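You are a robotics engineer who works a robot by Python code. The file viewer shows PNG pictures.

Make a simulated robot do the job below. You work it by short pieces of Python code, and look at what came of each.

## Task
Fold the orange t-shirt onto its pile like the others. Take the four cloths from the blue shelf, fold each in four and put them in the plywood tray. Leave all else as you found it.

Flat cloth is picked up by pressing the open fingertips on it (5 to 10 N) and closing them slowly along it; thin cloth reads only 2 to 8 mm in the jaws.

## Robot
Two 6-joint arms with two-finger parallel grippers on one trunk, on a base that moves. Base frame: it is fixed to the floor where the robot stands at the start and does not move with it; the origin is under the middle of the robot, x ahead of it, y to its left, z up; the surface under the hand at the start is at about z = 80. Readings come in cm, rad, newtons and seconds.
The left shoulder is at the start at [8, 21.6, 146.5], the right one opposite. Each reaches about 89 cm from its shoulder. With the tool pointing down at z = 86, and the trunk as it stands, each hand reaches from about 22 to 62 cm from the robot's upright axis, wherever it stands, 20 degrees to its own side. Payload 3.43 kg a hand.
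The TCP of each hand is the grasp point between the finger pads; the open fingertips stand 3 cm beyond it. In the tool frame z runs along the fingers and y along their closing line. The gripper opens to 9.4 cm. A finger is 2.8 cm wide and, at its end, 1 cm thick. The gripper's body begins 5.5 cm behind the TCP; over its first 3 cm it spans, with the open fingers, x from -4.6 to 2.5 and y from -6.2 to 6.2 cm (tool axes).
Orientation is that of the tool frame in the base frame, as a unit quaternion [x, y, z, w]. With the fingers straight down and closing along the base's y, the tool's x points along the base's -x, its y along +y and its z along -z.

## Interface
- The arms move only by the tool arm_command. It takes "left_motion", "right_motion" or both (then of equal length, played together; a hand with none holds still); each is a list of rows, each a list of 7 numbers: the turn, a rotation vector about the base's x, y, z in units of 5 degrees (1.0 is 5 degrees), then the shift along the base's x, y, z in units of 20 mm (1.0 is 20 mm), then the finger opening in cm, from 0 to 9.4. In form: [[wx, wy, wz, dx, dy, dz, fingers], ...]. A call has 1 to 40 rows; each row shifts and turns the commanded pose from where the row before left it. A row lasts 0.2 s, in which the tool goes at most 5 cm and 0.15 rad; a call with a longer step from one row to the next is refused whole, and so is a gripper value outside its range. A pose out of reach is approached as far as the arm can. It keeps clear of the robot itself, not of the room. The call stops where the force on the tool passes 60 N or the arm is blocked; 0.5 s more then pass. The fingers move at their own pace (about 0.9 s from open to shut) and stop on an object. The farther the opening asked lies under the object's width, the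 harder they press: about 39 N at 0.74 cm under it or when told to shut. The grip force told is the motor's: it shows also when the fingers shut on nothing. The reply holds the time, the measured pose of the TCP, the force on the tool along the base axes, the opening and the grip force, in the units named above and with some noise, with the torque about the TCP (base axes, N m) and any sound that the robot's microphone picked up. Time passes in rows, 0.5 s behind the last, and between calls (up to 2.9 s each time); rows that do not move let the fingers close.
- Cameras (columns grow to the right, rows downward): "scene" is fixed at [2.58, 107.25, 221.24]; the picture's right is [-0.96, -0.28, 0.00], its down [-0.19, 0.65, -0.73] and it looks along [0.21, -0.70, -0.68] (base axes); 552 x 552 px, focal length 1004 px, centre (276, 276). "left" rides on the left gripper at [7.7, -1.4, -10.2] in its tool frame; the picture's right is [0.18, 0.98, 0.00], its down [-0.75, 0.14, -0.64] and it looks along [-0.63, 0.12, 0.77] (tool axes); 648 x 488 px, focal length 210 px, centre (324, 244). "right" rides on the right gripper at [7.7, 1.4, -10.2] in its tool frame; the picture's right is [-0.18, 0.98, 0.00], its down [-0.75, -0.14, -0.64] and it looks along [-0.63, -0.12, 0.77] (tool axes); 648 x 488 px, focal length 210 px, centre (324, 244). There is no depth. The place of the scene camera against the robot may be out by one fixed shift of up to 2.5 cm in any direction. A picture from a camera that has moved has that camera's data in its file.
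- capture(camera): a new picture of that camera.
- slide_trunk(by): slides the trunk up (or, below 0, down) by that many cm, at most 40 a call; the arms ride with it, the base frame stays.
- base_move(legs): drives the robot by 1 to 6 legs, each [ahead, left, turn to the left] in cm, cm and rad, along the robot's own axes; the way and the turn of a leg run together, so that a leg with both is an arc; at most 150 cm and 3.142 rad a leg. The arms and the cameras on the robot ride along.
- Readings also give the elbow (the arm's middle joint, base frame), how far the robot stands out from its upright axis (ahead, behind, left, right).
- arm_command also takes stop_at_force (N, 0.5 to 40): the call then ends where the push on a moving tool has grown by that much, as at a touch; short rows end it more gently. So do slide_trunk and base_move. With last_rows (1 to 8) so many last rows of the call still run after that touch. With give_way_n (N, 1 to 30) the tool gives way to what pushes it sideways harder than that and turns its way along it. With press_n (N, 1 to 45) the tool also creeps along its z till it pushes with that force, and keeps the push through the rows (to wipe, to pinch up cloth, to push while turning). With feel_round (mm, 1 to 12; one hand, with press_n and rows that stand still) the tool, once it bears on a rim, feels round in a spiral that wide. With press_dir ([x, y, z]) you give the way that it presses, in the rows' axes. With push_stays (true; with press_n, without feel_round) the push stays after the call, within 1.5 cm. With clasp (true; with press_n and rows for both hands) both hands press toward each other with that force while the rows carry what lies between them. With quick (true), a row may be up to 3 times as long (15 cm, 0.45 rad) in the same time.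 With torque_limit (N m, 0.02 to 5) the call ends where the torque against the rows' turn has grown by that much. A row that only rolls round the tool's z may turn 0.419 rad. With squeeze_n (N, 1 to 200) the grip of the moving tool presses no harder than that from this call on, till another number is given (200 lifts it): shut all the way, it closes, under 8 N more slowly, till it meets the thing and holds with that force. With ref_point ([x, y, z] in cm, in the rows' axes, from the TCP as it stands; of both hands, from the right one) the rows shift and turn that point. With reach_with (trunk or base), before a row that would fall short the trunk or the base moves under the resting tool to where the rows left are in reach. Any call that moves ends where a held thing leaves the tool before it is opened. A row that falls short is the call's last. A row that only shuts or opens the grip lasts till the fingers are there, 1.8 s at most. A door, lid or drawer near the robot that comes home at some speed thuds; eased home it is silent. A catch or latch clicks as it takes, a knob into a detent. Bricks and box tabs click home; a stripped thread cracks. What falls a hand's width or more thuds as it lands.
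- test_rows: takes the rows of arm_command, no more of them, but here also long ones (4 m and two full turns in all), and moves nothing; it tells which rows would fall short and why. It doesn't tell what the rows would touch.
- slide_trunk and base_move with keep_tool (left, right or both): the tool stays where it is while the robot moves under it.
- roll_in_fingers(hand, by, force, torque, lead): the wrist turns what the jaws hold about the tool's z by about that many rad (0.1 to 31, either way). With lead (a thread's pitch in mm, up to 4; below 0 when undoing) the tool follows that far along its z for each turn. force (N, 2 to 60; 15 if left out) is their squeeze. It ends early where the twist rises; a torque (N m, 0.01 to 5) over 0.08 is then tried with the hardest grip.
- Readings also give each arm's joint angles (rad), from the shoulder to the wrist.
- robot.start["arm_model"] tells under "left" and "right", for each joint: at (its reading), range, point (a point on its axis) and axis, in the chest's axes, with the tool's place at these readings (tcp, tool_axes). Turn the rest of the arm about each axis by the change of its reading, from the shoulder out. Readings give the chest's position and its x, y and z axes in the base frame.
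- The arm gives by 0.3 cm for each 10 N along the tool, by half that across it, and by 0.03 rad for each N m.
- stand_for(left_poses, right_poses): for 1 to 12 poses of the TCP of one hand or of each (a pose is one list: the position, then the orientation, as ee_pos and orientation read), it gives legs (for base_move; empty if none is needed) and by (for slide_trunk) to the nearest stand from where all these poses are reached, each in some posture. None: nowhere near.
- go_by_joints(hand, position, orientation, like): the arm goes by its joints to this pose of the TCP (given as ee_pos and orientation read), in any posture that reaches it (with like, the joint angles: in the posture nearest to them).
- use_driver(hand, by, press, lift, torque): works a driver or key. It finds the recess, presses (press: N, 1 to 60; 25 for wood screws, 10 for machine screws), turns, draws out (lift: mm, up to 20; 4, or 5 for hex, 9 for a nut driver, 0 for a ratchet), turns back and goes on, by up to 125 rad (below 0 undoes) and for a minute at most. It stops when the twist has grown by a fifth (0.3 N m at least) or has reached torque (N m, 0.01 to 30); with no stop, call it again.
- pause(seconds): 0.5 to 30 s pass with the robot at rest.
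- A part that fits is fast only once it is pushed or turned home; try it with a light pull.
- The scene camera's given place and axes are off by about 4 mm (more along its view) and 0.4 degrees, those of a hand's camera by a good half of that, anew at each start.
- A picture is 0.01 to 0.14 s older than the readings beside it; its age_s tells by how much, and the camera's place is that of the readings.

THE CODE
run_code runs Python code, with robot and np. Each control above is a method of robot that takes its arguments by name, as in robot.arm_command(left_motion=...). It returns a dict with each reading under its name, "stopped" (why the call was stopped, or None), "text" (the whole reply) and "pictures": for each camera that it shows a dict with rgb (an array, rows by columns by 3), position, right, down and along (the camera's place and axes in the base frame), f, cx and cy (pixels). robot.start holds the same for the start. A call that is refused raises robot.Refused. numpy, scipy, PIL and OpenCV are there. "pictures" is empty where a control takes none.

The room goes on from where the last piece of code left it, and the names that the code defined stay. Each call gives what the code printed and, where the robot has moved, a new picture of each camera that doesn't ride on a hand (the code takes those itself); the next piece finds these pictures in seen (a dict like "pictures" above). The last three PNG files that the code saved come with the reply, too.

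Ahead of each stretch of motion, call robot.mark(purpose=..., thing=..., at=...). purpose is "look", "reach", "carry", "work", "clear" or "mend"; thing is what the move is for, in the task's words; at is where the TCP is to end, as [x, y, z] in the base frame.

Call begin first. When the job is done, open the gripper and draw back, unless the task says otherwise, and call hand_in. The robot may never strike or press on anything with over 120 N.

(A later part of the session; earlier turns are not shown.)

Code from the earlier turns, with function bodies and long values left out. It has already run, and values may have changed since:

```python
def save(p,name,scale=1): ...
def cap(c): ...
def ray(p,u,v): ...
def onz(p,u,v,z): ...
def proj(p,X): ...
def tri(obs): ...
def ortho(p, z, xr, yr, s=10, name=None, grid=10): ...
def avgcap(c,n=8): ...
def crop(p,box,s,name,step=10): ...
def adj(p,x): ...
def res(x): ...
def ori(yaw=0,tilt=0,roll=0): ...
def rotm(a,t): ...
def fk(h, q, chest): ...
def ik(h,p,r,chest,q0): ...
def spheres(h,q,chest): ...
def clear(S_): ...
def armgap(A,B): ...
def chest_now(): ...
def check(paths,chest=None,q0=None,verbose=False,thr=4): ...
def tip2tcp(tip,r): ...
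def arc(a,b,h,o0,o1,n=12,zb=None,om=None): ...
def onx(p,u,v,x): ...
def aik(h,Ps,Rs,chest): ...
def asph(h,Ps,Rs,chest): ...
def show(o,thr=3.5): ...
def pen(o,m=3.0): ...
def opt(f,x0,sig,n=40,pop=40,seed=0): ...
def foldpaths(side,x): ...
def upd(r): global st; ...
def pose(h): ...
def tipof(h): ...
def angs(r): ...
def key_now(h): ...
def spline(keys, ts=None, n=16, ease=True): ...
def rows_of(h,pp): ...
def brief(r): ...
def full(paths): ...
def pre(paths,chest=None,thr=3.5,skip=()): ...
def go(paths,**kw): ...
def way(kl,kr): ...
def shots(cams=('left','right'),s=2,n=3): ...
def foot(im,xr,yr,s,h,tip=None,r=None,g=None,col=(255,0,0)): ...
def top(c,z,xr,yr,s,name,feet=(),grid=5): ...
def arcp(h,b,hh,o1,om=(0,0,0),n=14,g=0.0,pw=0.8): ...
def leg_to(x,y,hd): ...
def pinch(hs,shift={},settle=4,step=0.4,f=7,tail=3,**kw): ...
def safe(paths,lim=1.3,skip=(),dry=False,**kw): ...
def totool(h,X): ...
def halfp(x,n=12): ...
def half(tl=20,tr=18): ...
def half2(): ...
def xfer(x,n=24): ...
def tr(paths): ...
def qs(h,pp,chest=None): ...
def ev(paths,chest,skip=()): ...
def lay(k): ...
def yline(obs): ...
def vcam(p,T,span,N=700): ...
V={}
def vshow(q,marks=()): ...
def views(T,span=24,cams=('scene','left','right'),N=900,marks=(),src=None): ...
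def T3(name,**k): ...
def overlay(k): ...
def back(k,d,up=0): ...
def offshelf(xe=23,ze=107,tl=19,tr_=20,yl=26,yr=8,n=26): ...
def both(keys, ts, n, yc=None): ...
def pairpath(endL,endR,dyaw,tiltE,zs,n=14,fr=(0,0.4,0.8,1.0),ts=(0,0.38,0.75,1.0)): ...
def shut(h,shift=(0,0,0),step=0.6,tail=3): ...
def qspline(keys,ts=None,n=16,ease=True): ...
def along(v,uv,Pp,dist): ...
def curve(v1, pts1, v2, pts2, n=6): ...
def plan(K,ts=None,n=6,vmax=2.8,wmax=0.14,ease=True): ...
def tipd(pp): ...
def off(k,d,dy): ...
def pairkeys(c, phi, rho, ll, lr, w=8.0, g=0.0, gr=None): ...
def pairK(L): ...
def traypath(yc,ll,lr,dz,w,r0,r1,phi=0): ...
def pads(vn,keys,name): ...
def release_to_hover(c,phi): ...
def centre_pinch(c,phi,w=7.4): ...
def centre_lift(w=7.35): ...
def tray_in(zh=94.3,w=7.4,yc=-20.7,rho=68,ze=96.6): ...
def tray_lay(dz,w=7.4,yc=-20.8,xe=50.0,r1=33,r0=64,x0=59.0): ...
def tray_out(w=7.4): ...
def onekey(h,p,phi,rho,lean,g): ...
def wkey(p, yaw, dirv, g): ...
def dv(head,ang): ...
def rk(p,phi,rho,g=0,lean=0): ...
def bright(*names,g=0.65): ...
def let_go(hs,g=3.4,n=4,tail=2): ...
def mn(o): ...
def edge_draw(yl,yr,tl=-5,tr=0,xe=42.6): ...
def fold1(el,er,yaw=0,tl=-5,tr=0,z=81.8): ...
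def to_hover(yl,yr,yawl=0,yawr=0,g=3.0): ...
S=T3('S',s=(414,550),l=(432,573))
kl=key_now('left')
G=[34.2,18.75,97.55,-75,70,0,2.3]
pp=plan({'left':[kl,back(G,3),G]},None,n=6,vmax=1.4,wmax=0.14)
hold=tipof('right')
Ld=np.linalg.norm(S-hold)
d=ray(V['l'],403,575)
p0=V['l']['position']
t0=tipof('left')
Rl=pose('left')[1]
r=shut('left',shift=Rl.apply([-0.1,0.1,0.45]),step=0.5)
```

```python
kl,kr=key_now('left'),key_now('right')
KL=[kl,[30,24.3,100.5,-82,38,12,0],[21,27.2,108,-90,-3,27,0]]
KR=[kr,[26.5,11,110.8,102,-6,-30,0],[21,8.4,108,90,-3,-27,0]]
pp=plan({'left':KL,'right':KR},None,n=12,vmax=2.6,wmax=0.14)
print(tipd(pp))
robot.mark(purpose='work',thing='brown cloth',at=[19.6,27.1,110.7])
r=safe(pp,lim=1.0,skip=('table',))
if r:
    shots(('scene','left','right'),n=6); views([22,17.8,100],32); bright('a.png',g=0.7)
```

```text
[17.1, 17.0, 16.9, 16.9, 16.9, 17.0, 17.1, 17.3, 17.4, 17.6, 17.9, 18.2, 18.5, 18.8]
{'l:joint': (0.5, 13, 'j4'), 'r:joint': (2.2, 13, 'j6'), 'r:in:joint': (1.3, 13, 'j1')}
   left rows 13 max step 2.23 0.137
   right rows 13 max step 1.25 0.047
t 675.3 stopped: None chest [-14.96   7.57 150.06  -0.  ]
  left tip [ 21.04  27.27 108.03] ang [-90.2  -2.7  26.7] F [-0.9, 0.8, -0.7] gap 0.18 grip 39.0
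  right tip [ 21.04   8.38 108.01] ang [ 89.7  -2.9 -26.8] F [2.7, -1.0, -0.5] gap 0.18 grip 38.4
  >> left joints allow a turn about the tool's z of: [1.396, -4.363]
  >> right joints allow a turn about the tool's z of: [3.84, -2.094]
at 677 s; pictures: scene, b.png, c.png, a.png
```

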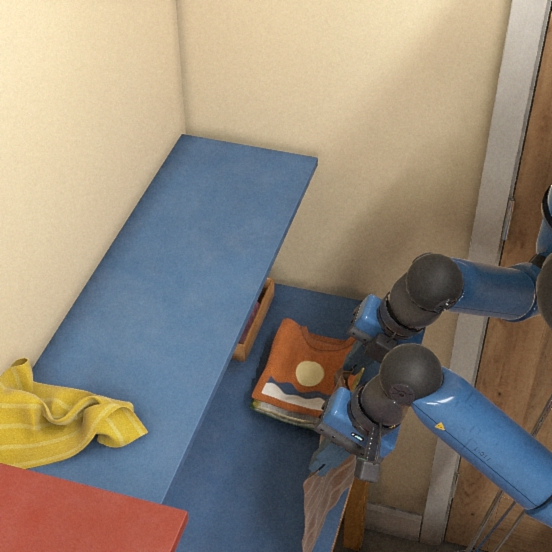

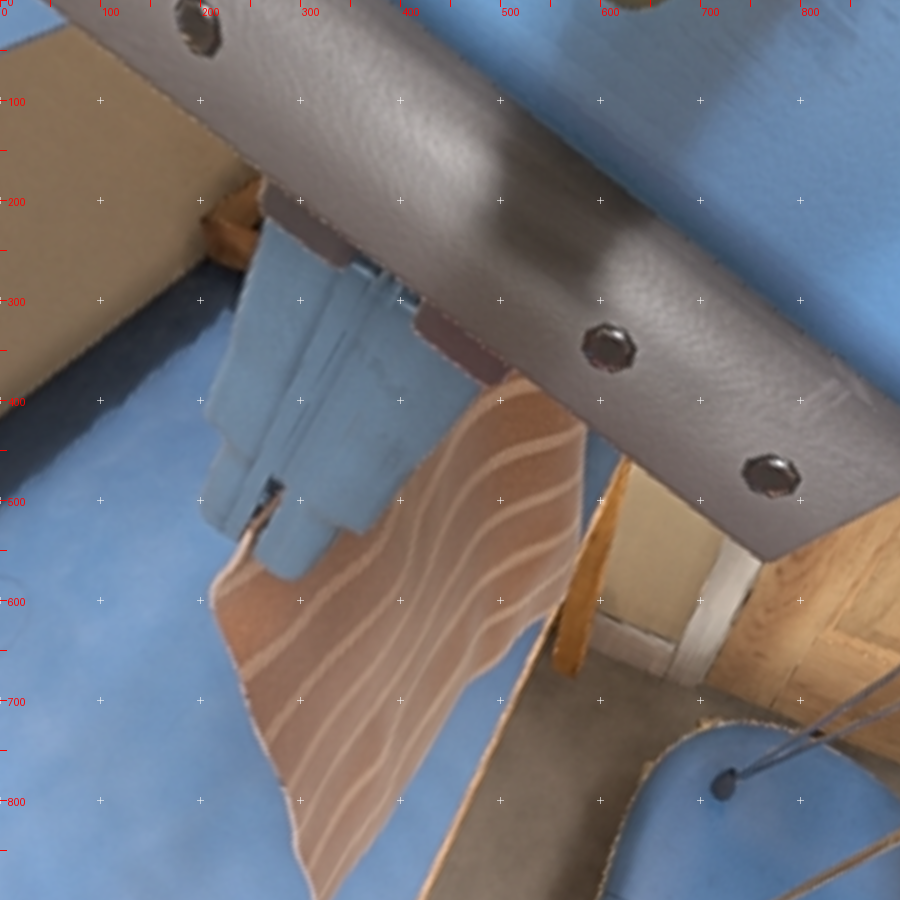

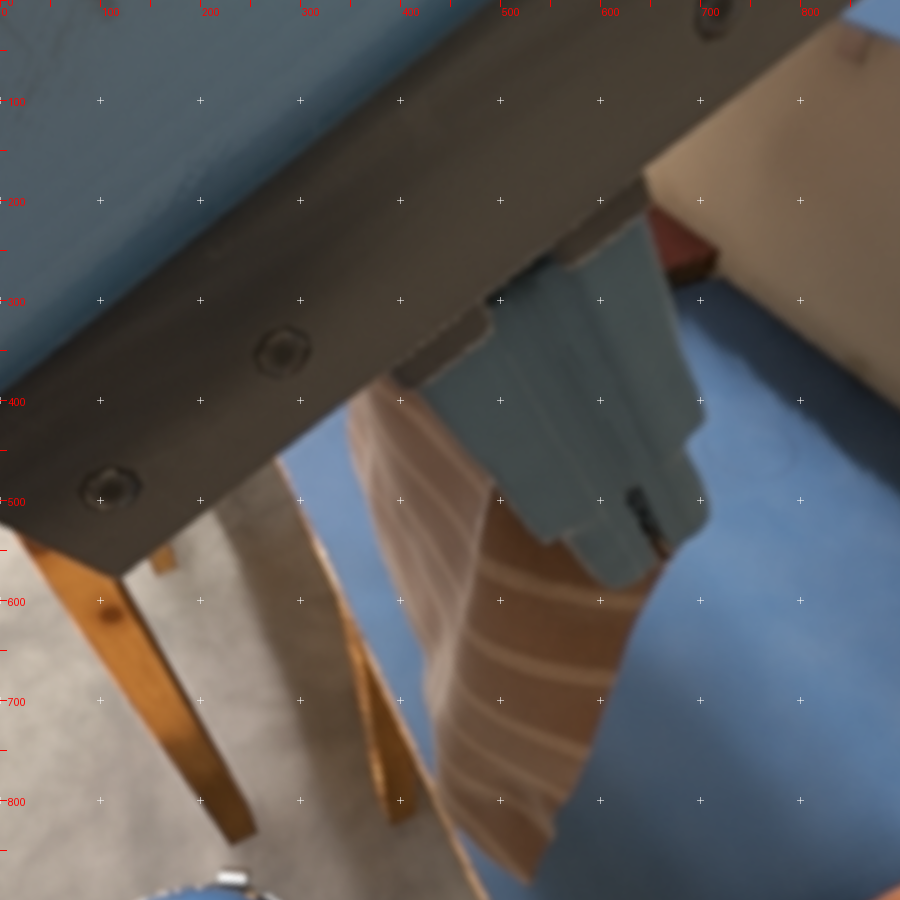

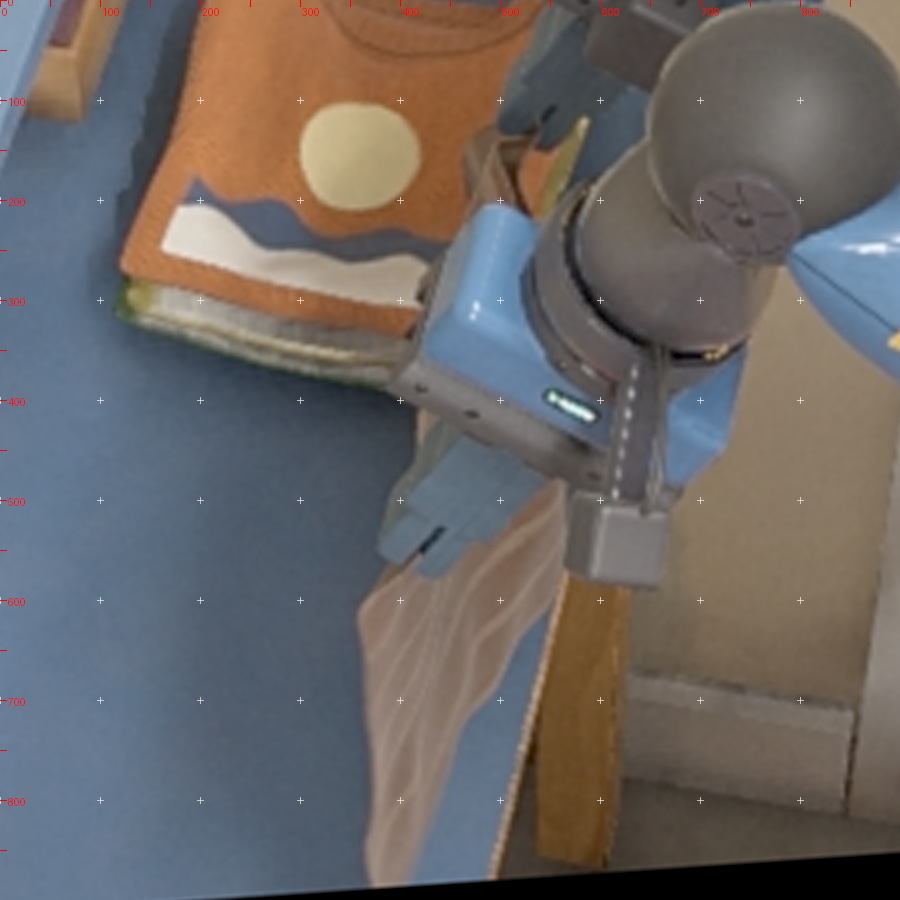

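```python
n=13
rl=[[0,0,0,0,0.09,0,0]]*n; rr=[[0,0,0,0,-0.09,0,0]]*n
r=upd(robot.arm_command(left_motion=rl,right_motion=rr,stop_at_force=5)); brief(r)
print(np.linalg.norm(tipof('left')-tipof('right')))
shots(('scene','left','right'),n=6); views([22,17.8,100],36); bright('a.png',g=0.7)
```

```text
t 680.9 stopped: stopped in row 11 (left hand): the force on the tool changed by as much as was asked; the commanded pose now lies on the row's line, as far along as the tool got chest [-14.98   7.57 150.06  -0.  ]
  left tip [ 21.03  28.66 107.92] ang [-90.2  -2.7  27.2] F [-0.7, -1.9, 1.3] gap 0.18 grip 39.1
  right tip [ 20.98   6.92 107.97] ang [ 89.8  -2.8 -26.8] F [0.7, 1.7, -0.9] gap 0.18 grip 39.0
  >> left joints allow a turn about the tool's z of: [1.396, -4.538]
  >> right joints allow a turn about the tool's z of: [3.84, -2.094]
  >> stopped in row 11 (left hand): the force on the tool changed by as much as was asked; the commanded pose now lies on the row's line, as far along as the tool got
21.73745288801768
at 682 s; pictures: scene, b.png, c.png, a.png
```

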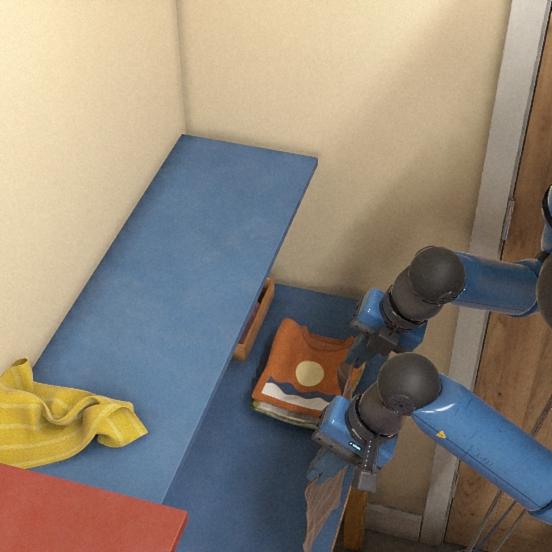

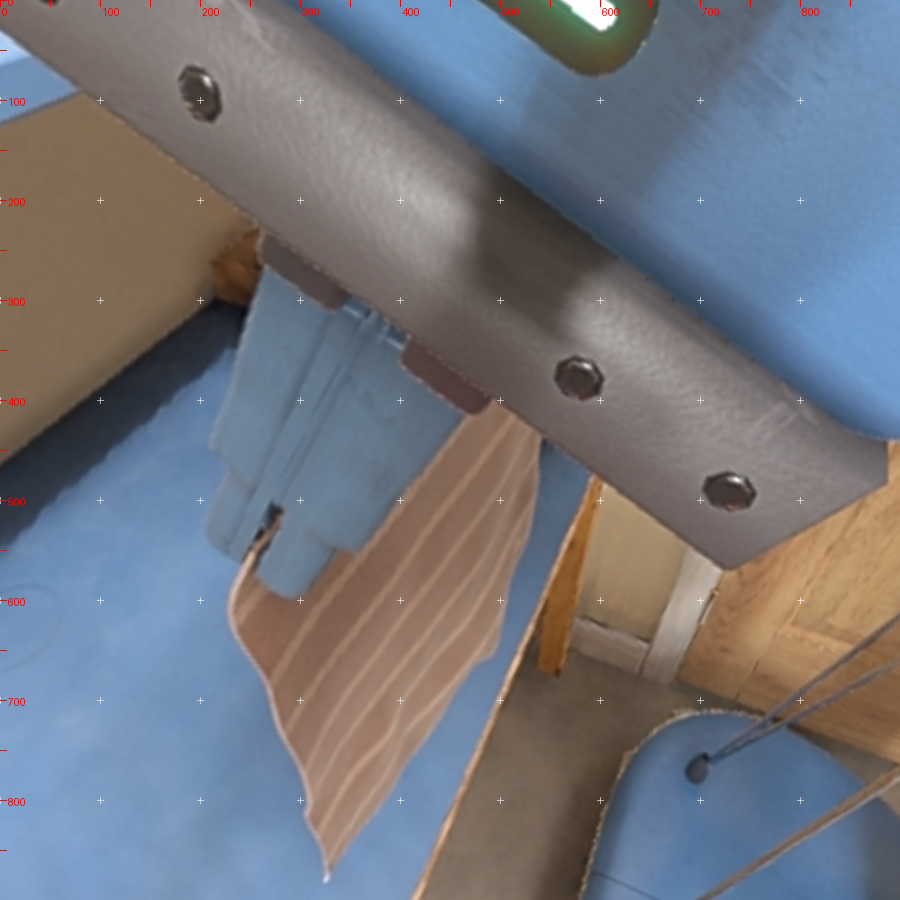

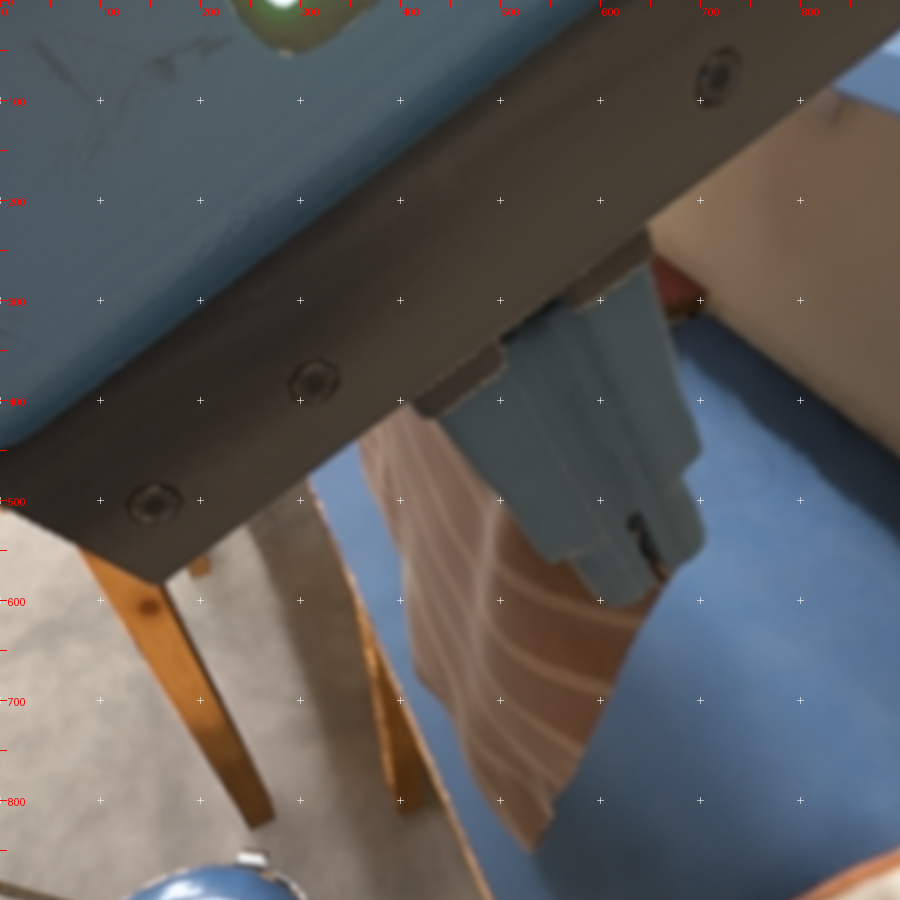

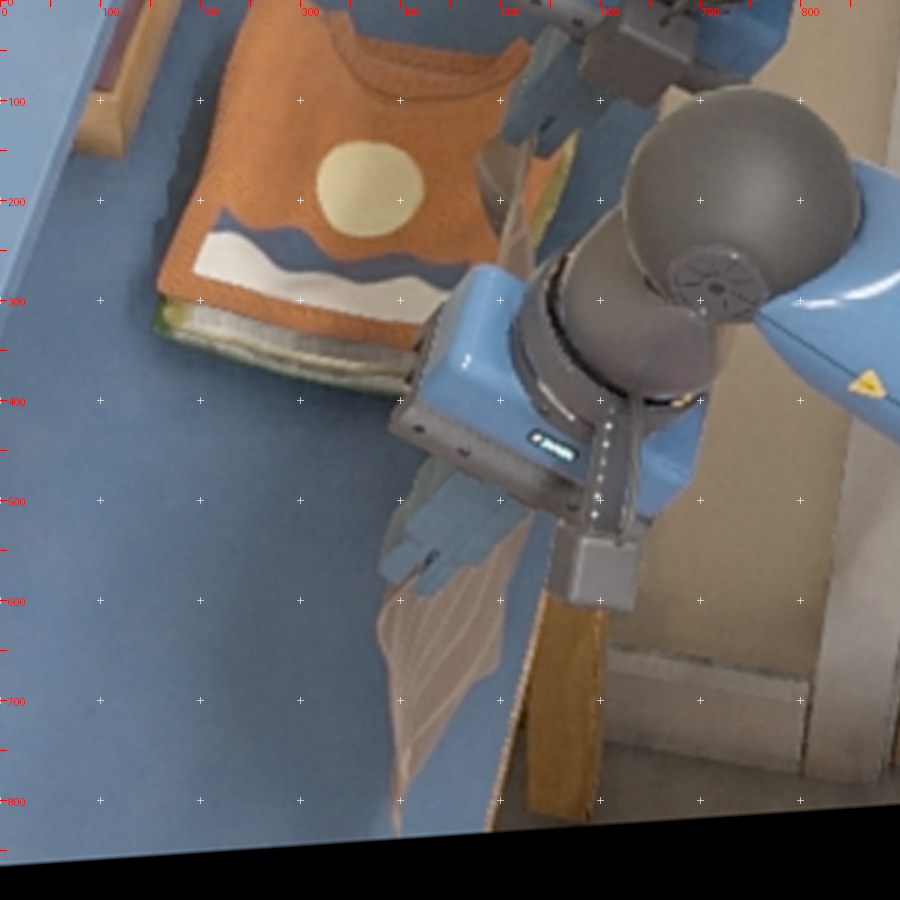

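```python
def edge_draw(yl,yr,tl=-5,tr=0,xe=42.6):
    kl,kr=key_now('left'),key_now('right')
    L=[(16.8,103.5,20),(15.9,94,7),(18.8,87.5,6),(27,85.2,12),(xe,84.6,27)]
    tl=np.broadcast_to(tl,5); tr=np.broadcast_to(tr,5)
    KL=[kl]+[[x,yl,z,-90,t,ro,0] for (x,z,ro),t in zip(L,tl)]; KR=[kr]+[[x,yr,z,90,t,-ro,0] for (x,z,ro),t in zip(L,tr)]
    return plan({'left':KL,'right':KR},[0,1,2,2.7,3.7,5.5],n=27,vmax=3.2,wmax=0.14)
pp=edge_draw(27.4,5.9,tl=-2,tr=[-3,-9,-14,-15,-15],xe=43.2)
print(tipd(pp))
robot.mark(purpose='work',thing='brown cloth',at=[41.8,6.6,87.2])
r=safe(pp,lim=1.0,skip=('table',))
if r:
    shots(('scene','left','right'),n=6)
    top('scene',80.3,(16,48),(0,32),28,'a.png'); top('left',80.3,(16,48),(0,32),28,'b.png'); top('right',80.3,(16,48),(0,32),28,'c.png')
```

```text
[21.7, 21.7, 21.7, 21.6, 21.6, 21.5, 21.5, 21.5, 21.5, 21.5, 21.5, 21.5, 21.5, 21.5, 21.5, 21.5, 21.5, 21.5, 21.5, 21.5, 21.5, 21.5, 21.5, 21.5, 21.5, 21.5, 21.5, 21.5]
{'l:joint': (0.3, 2, 'j4'), 'r:joint': (2.4, 1, 'j6'), 'r:reach': (3.2, 27, ''), 'r:in:joint': (1.3, 5, 'j1')}
   left rows 27 max step 3.01 0.069
   right rows 27 max step 3.04 0.072
t 688.6 stopped: None chest [-14.95   7.57 150.06  -0.  ]
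  left tip [43.23 27.43 84.62] ang [-89.8  -2.1  26.5] F [-1.2, 0.1, 0.1] gap 0.18 grip 39.0
  right tip [43.24  5.77 84.64] ang [ 90.1 -15.1 -26.8] F [0.2, 1.3, -2.2] gap 0.18 grip 38.5
  >> left joints allow a turn about the tool's z of: [1.396, -4.363]
  >> right joints allow a turn about the tool's z of: [3.84, -2.094]
at 689 s; pictures: scene, a.png, b.png, c.png
```

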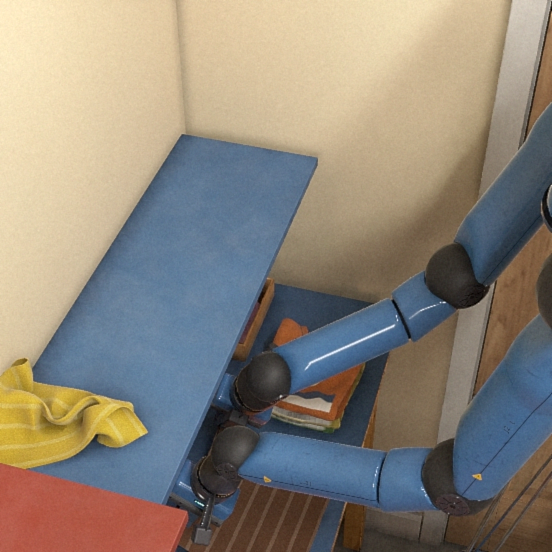

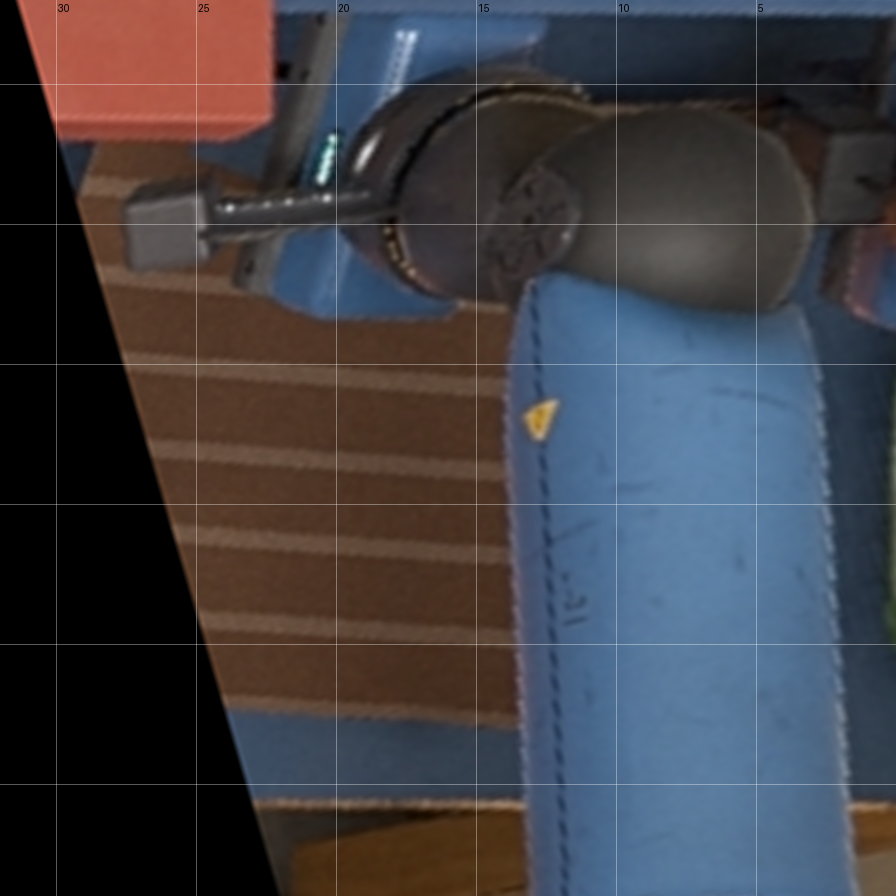

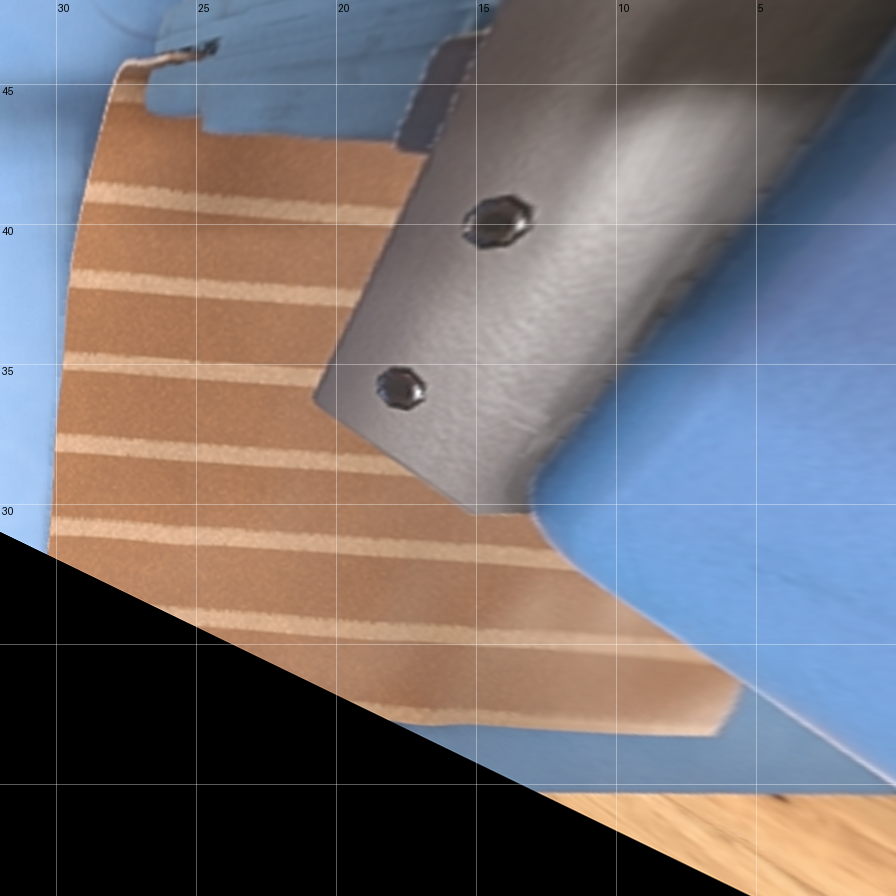

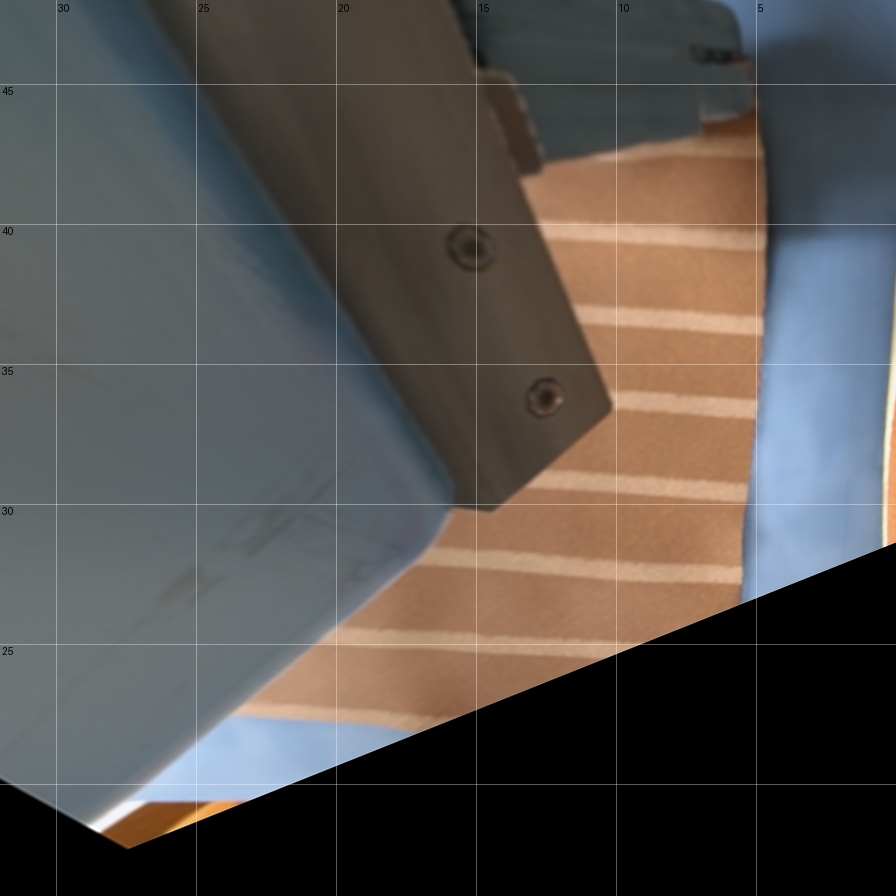

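```python
pp=fold1((25.4,28.8),(23.0,7.4),yaw=-5,tl=-2,tr=-14)
print(tipd(pp))
robot.mark(purpose='work',thing='brown cloth',at=[21.5,8.2,84.3])
r=safe(pp,lim=1.0,skip=('table',))
if r:
    shots(('scene','left','right'),n=6)
    top('scene',80.5,(16,40),(2,34),28,'a.png'); top('left',80.5,(16,40),(2,34),28,'b.png'); top('right',80.5,(16,40),(2,34),28,'c.png')
```

```text
[21.7, 21.7, 21.6, 21.6, 21.6, 21.6, 21.6, 21.6, 21.5, 21.5, 21.5, 21.5, 21.5, 21.5, 21.5, 21.5]
{'l:shelf': (3.3, 0, 'ball'), 'r:reach': (3.2, 0, ''), 'r:in:joint': (0.1, 15, 'j1')}
   left rows 15 max step 1.99 0.025
   right rows 15 max step 2.24 0.023
NOT RUN {'r:in:joint': (np.float64(0.060142313400408653), np.int64(15), 'j1')}
at 689 s; pictures: scene
```

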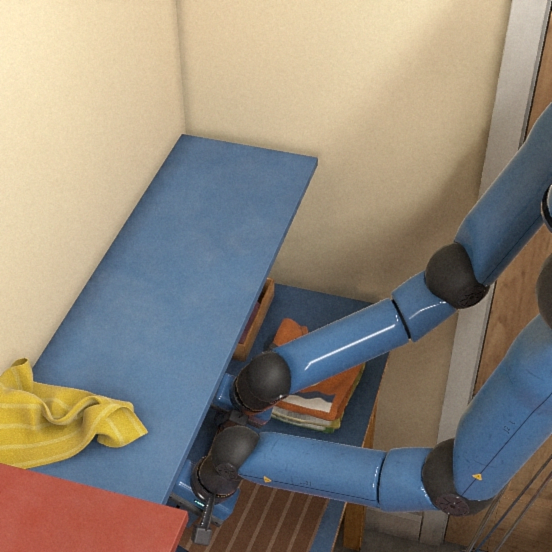

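```python
def fold1(el,er,yaw=0,tl=-5,tr=0,z=81.8):
    kl,kr=key_now('left'),key_now('right'); K={}
    for h,k,e,s,t in (('left',kl,el,1,tl),('right',kr,er,-1,tr)):
        def mid(f,zz,ro): return [k[0]+(e[0]-k[0])*f,k[1]+(e[1]-k[1])*f,zz,-90*s+yaw*f,k[4]+(t-k[4])*f,ro*s,0]
        K[h]=[k,mid(0.47,86.6,27),mid(0.83,84.7,31),mid(1,z,33)]
    return plan(K,[0,1.5,2.7,3.7],n=13,vmax=2.4,wmax=0.14)
pp=fold1((25.4,28.8),(23.0,7.4),yaw=-4,tl=-2,tr=-7)
r=safe(pp,lim=1.0,skip=('table',))
if r:
    shots(('scene','left','right'),n=6)
    top('scene',80.5,(16,40),(2,34),28,'a.png'); top('left',80.5,(16,40),(2,34),28,'b.png'); top('right',80.5,(16,40),(2,34),28,'c.png')
```

```text
{'l:shelf': (3.3, 0, 'ball'), 'r:reach': (3.2, 0, ''), 'r:in:joint': (0.8, 14, 'j1')}
   left rows 14 max step 2.15 0.025
   right rows 14 max step 2.4 0.028
t 692.4 stopped: None chest [-14.99   7.56 150.06  -0.  ]
  left tip [25.42 28.85 81.86] ang [-94.   -2.3  33.2] F [-0.4, -1.2, 1.1] gap 0.18 grip 39.4
  right tip [22.93  7.36 81.81] ang [ 86.1  -7.1 -33.3] F [0.5, 1.1, -1.3] gap 0.18 grip 38.6
  >> left joints allow a turn about the tool's z of: [1.222, -4.538]
  >> right joints allow a turn about the tool's z of: [3.316, -2.618]
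at 692 s; pictures: scene, a.png, b.png, c.png
```

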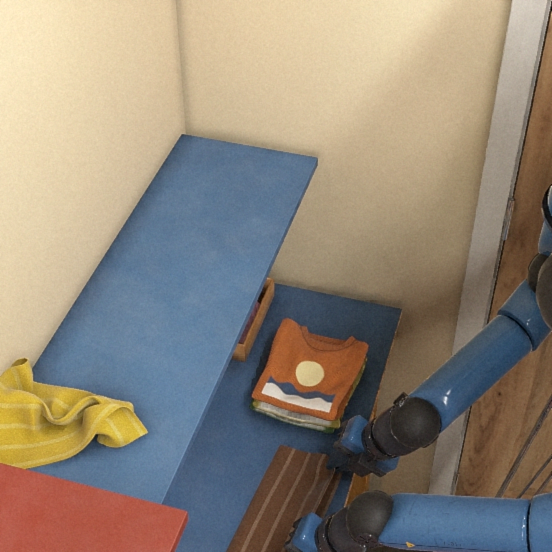

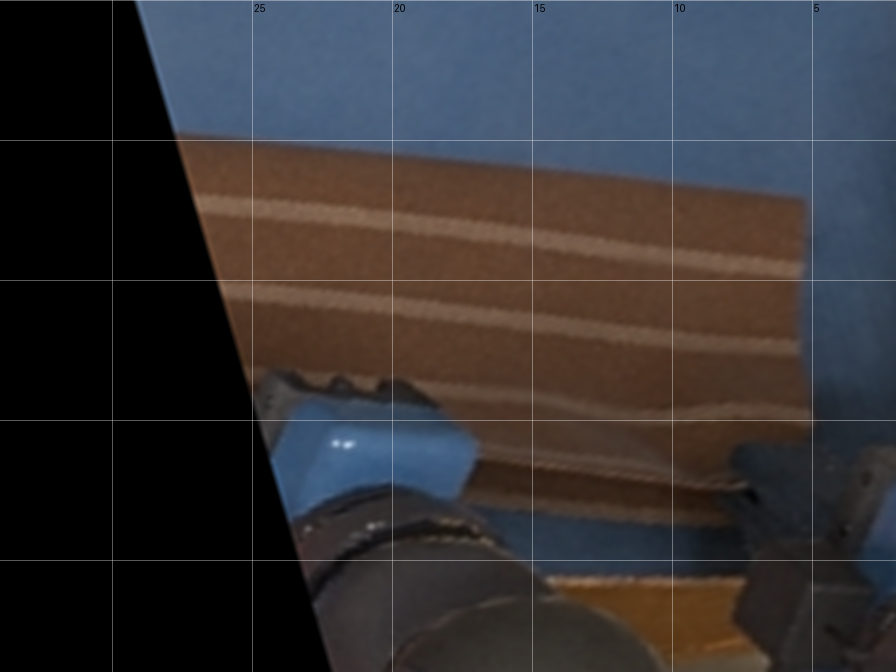

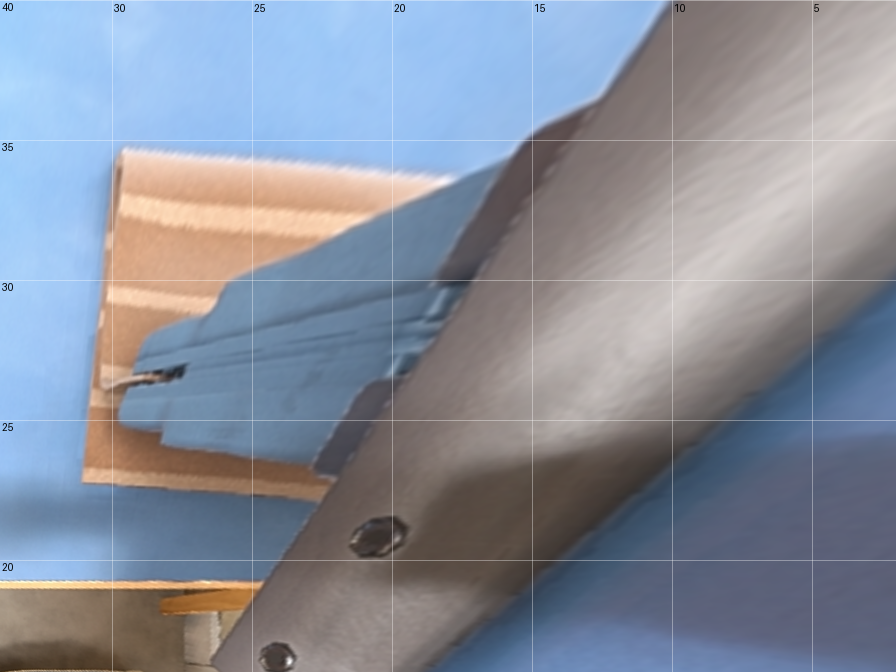

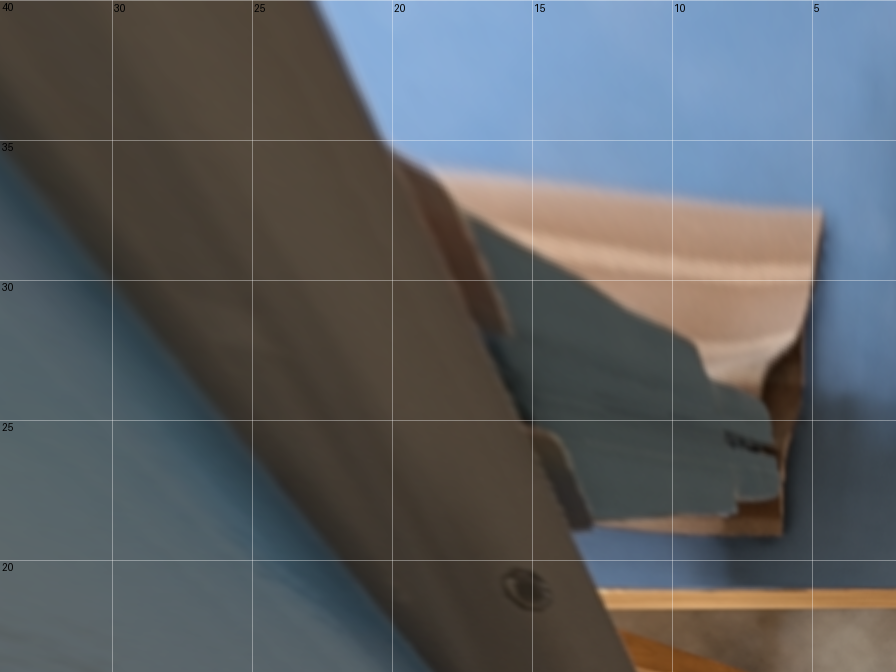

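```python
pp=release_to_hover((27.9,18.0),85.5)
robot.mark(purpose='reach',thing='brown cloth',at=[31.2,17.8,87.5])
r=safe(pp,lim=1.0,skip=('table',))
if r:
    shots(('scene','left','right'),n=6)
    top('scene',80.5,(16,40),(2,34),28,'a.png',feet=('left','right')); top('left',80.5,(16,40),(2,34),28,'b.png'); top('right',80.5,(16,40),(2,34),28,'c.png')
```

```text
{'arms': (2.1, 27, 'body/body'), 'r:in:joint': (0.2, 9, 'j1')}
   left rows 27 max step 1.28 0.143
   right rows 27 max step 2.17 0.137
NOT RUN {'r:in:joint': (np.float64(0.17589921982304801), np.int64(9), 'j1')}
at 692 s; pictures: scene
```

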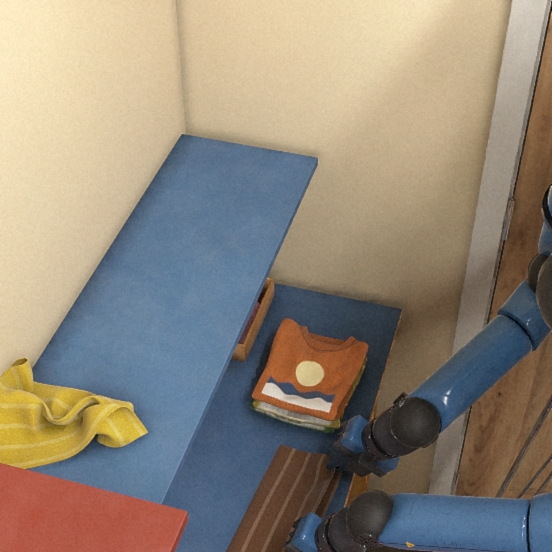

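```python
def release_to_hover(c,phi):
    kl,kr=key_now('left'),key_now('right')
    H=pairkeys((c[0],c[1],84.5),phi,0,30,9,7.5,7.6)
    def rel(k,s):
        a=[k[0],k[1],k[2]+0.45,*k[3:6],2.0]; b=[k[0]-1.1,k[1],k[2]+2.0,k[3]+2,k[4]*0.6,k[5],2.2]; c_=[k[0]-1.8,k[1]-s*0.3,87.0,k[3]+12,(k[4]+5 if s>0 else 0),k[5]*0.85,2.7]
        return [k,a,b,c_]
    KL=rel(kl,1); KR=rel(kr,-1)
    KL+=[[22.5,(kl[1]+c[1])/2,88,-40,12,16,6],H['left']]; KR+=[[c[0]+1,c[1]-6.5,88.3,138,-4,-14,5.5],H['right']]
    return plan({'left':KL,'right':KR},[0,0.8,1.3,2.0,3.4,5.0],n=20,vmax=2.8,wmax=0.147)
pp=release_to_hover((27.9,18.0),85.5)
r=safe(pp,lim=1.0,skip=('table',))
if r:
    shots(('scene','left','right'),n=6)
    top('scene',80.5,(16,40),(2,34),28,'a.png',feet=('left','right')); top('left',80.5,(16,40),(2,34),28,'b.png'); top('right',80.5,(16,40),(2,34),28,'c.png')
```

```text
{'arms': (2.1, 28, 'body/body'), 'r:in:joint': (0.6, 8, 'j1')}
   left rows 28 max step 1.22 0.143
   right rows 28 max step 2.08 0.141
t 698.9 stopped: None chest [-14.98   7.55 150.06  -0.  ]
  left tip [24.22 18.25 84.52] ang [-4.5 30.1 -0.3] F [-0.8, 0.6, 0.1] gap 7.47 grip 0.0
  right tip [31.64 17.67 84.5 ] ang [175.5  -9.1   0.2] F [0.9, -0.6, -1.3] gap 7.56 grip 0.1
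  >> left joints allow a turn about the tool's z of: [2.967, -2.443]
  >> right joints allow a turn about the tool's z of: [5.236, -0.698]
at 699 s; pictures: scene, a.png, b.png, c.png
```

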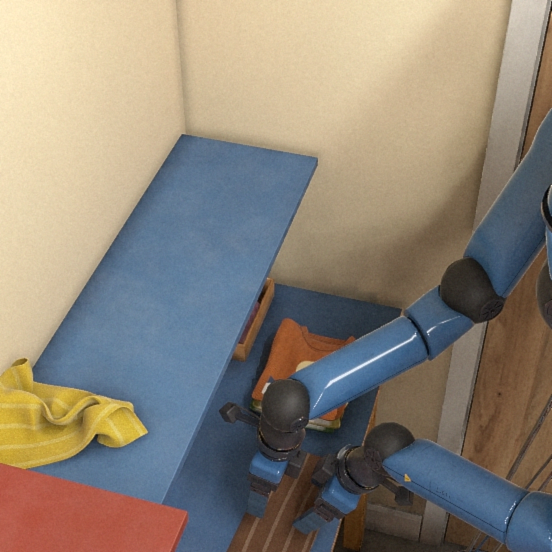

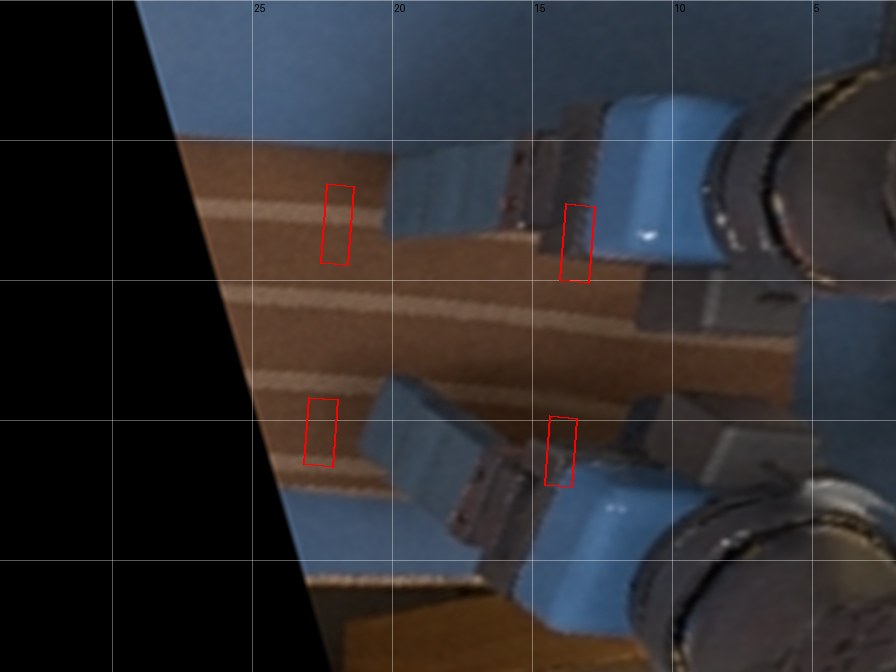

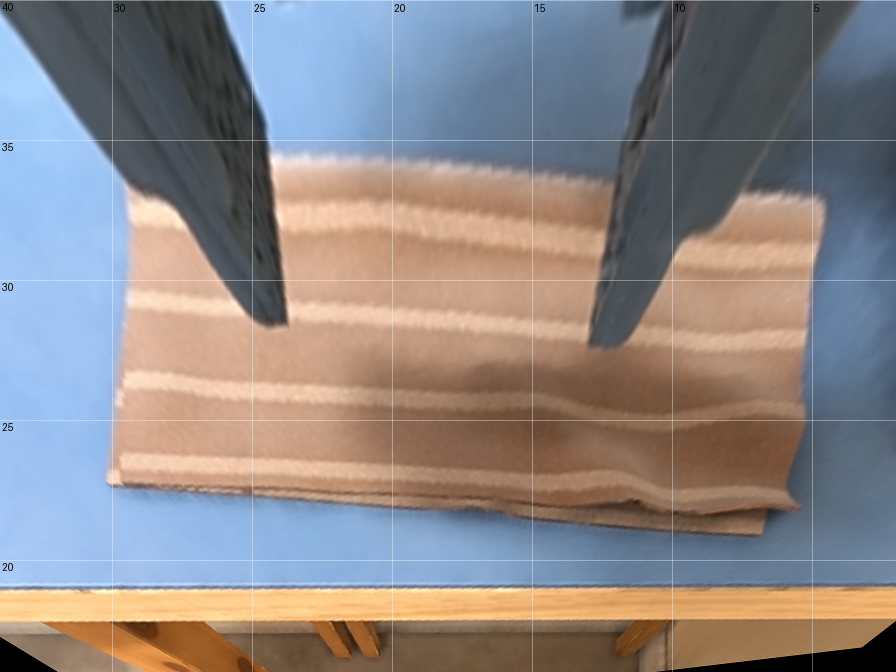

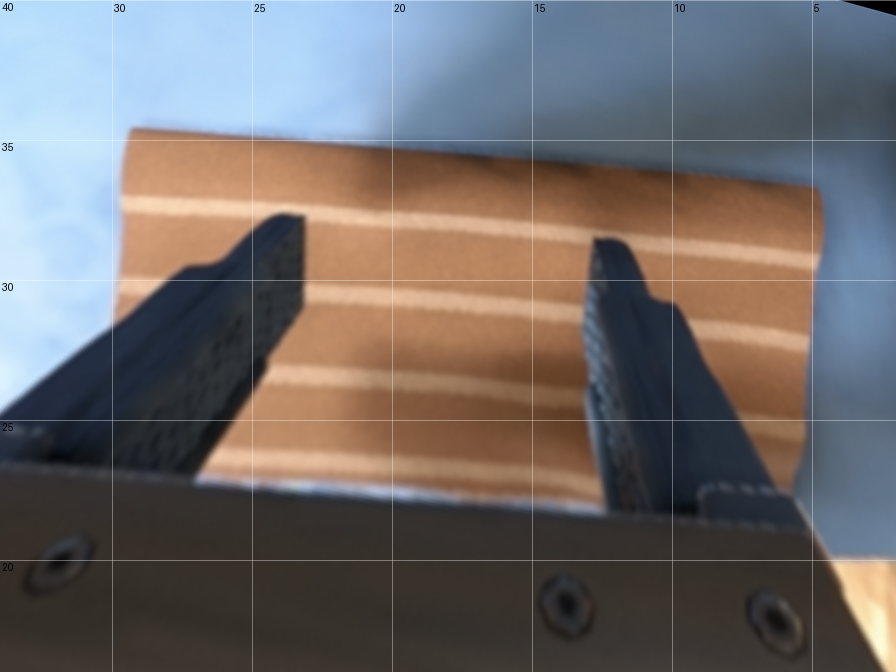

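```python
robot.mark(purpose='work',thing='brown cloth',at=[32.4,17.2,83.8])
r=centre_pinch((28.25,17.55),85.4)
shots(('scene','left','right'),n=4)
top('scene',80.5,(16,40),(2,34),28,'a.png')
```

```text
{'r:reach': (2.3, 4, ''), 'arms': (1.8, 4, 'body/body')}
   left rows 4 max step 1.02 0.002
   right rows 4 max step 1.15 0.001
t 700.3 stopped: None chest [-14.99   7.56 150.06  -0.  ]
  left tip [24.54 17.94 81.28] ang [-4.6 30.4 -0.1] F [-0.4, 0.6, 1.2] gap 7.47 grip 0.1
  right tip [31.92 17.26 80.78] ang [175.4  -8.9  -0.2] F [1.2, -0.9, -0.9] gap 7.56 grip 0.0
  >> left joints allow a turn about the tool's z of: [2.793, -2.443]
  >> right joints allow a turn about the tool's z of: [5.236, -0.698]
t 710.2 stopped: None chest [-15.24   7.53 150.07  -0.  ]
  left tip [24.59 17.77 80.93] ang [-4.3 30.5 -0. ] F [-1.3, 0.7, 8.8] gap 0.36 grip 38.6
  right tip [31.89 17.46 80.53] ang [175.1  -8.7  -0.5] F [-2.7, 0.5, 8.0] gap 0.66 grip 20.4
  >> left joints allow a turn about the tool's z of: [2.793, -2.443]
  >> right joints allow a turn about the tool's z of: [5.236, -0.698]
at 710 s; pictures: scene, left.png, right.png, a.png
```

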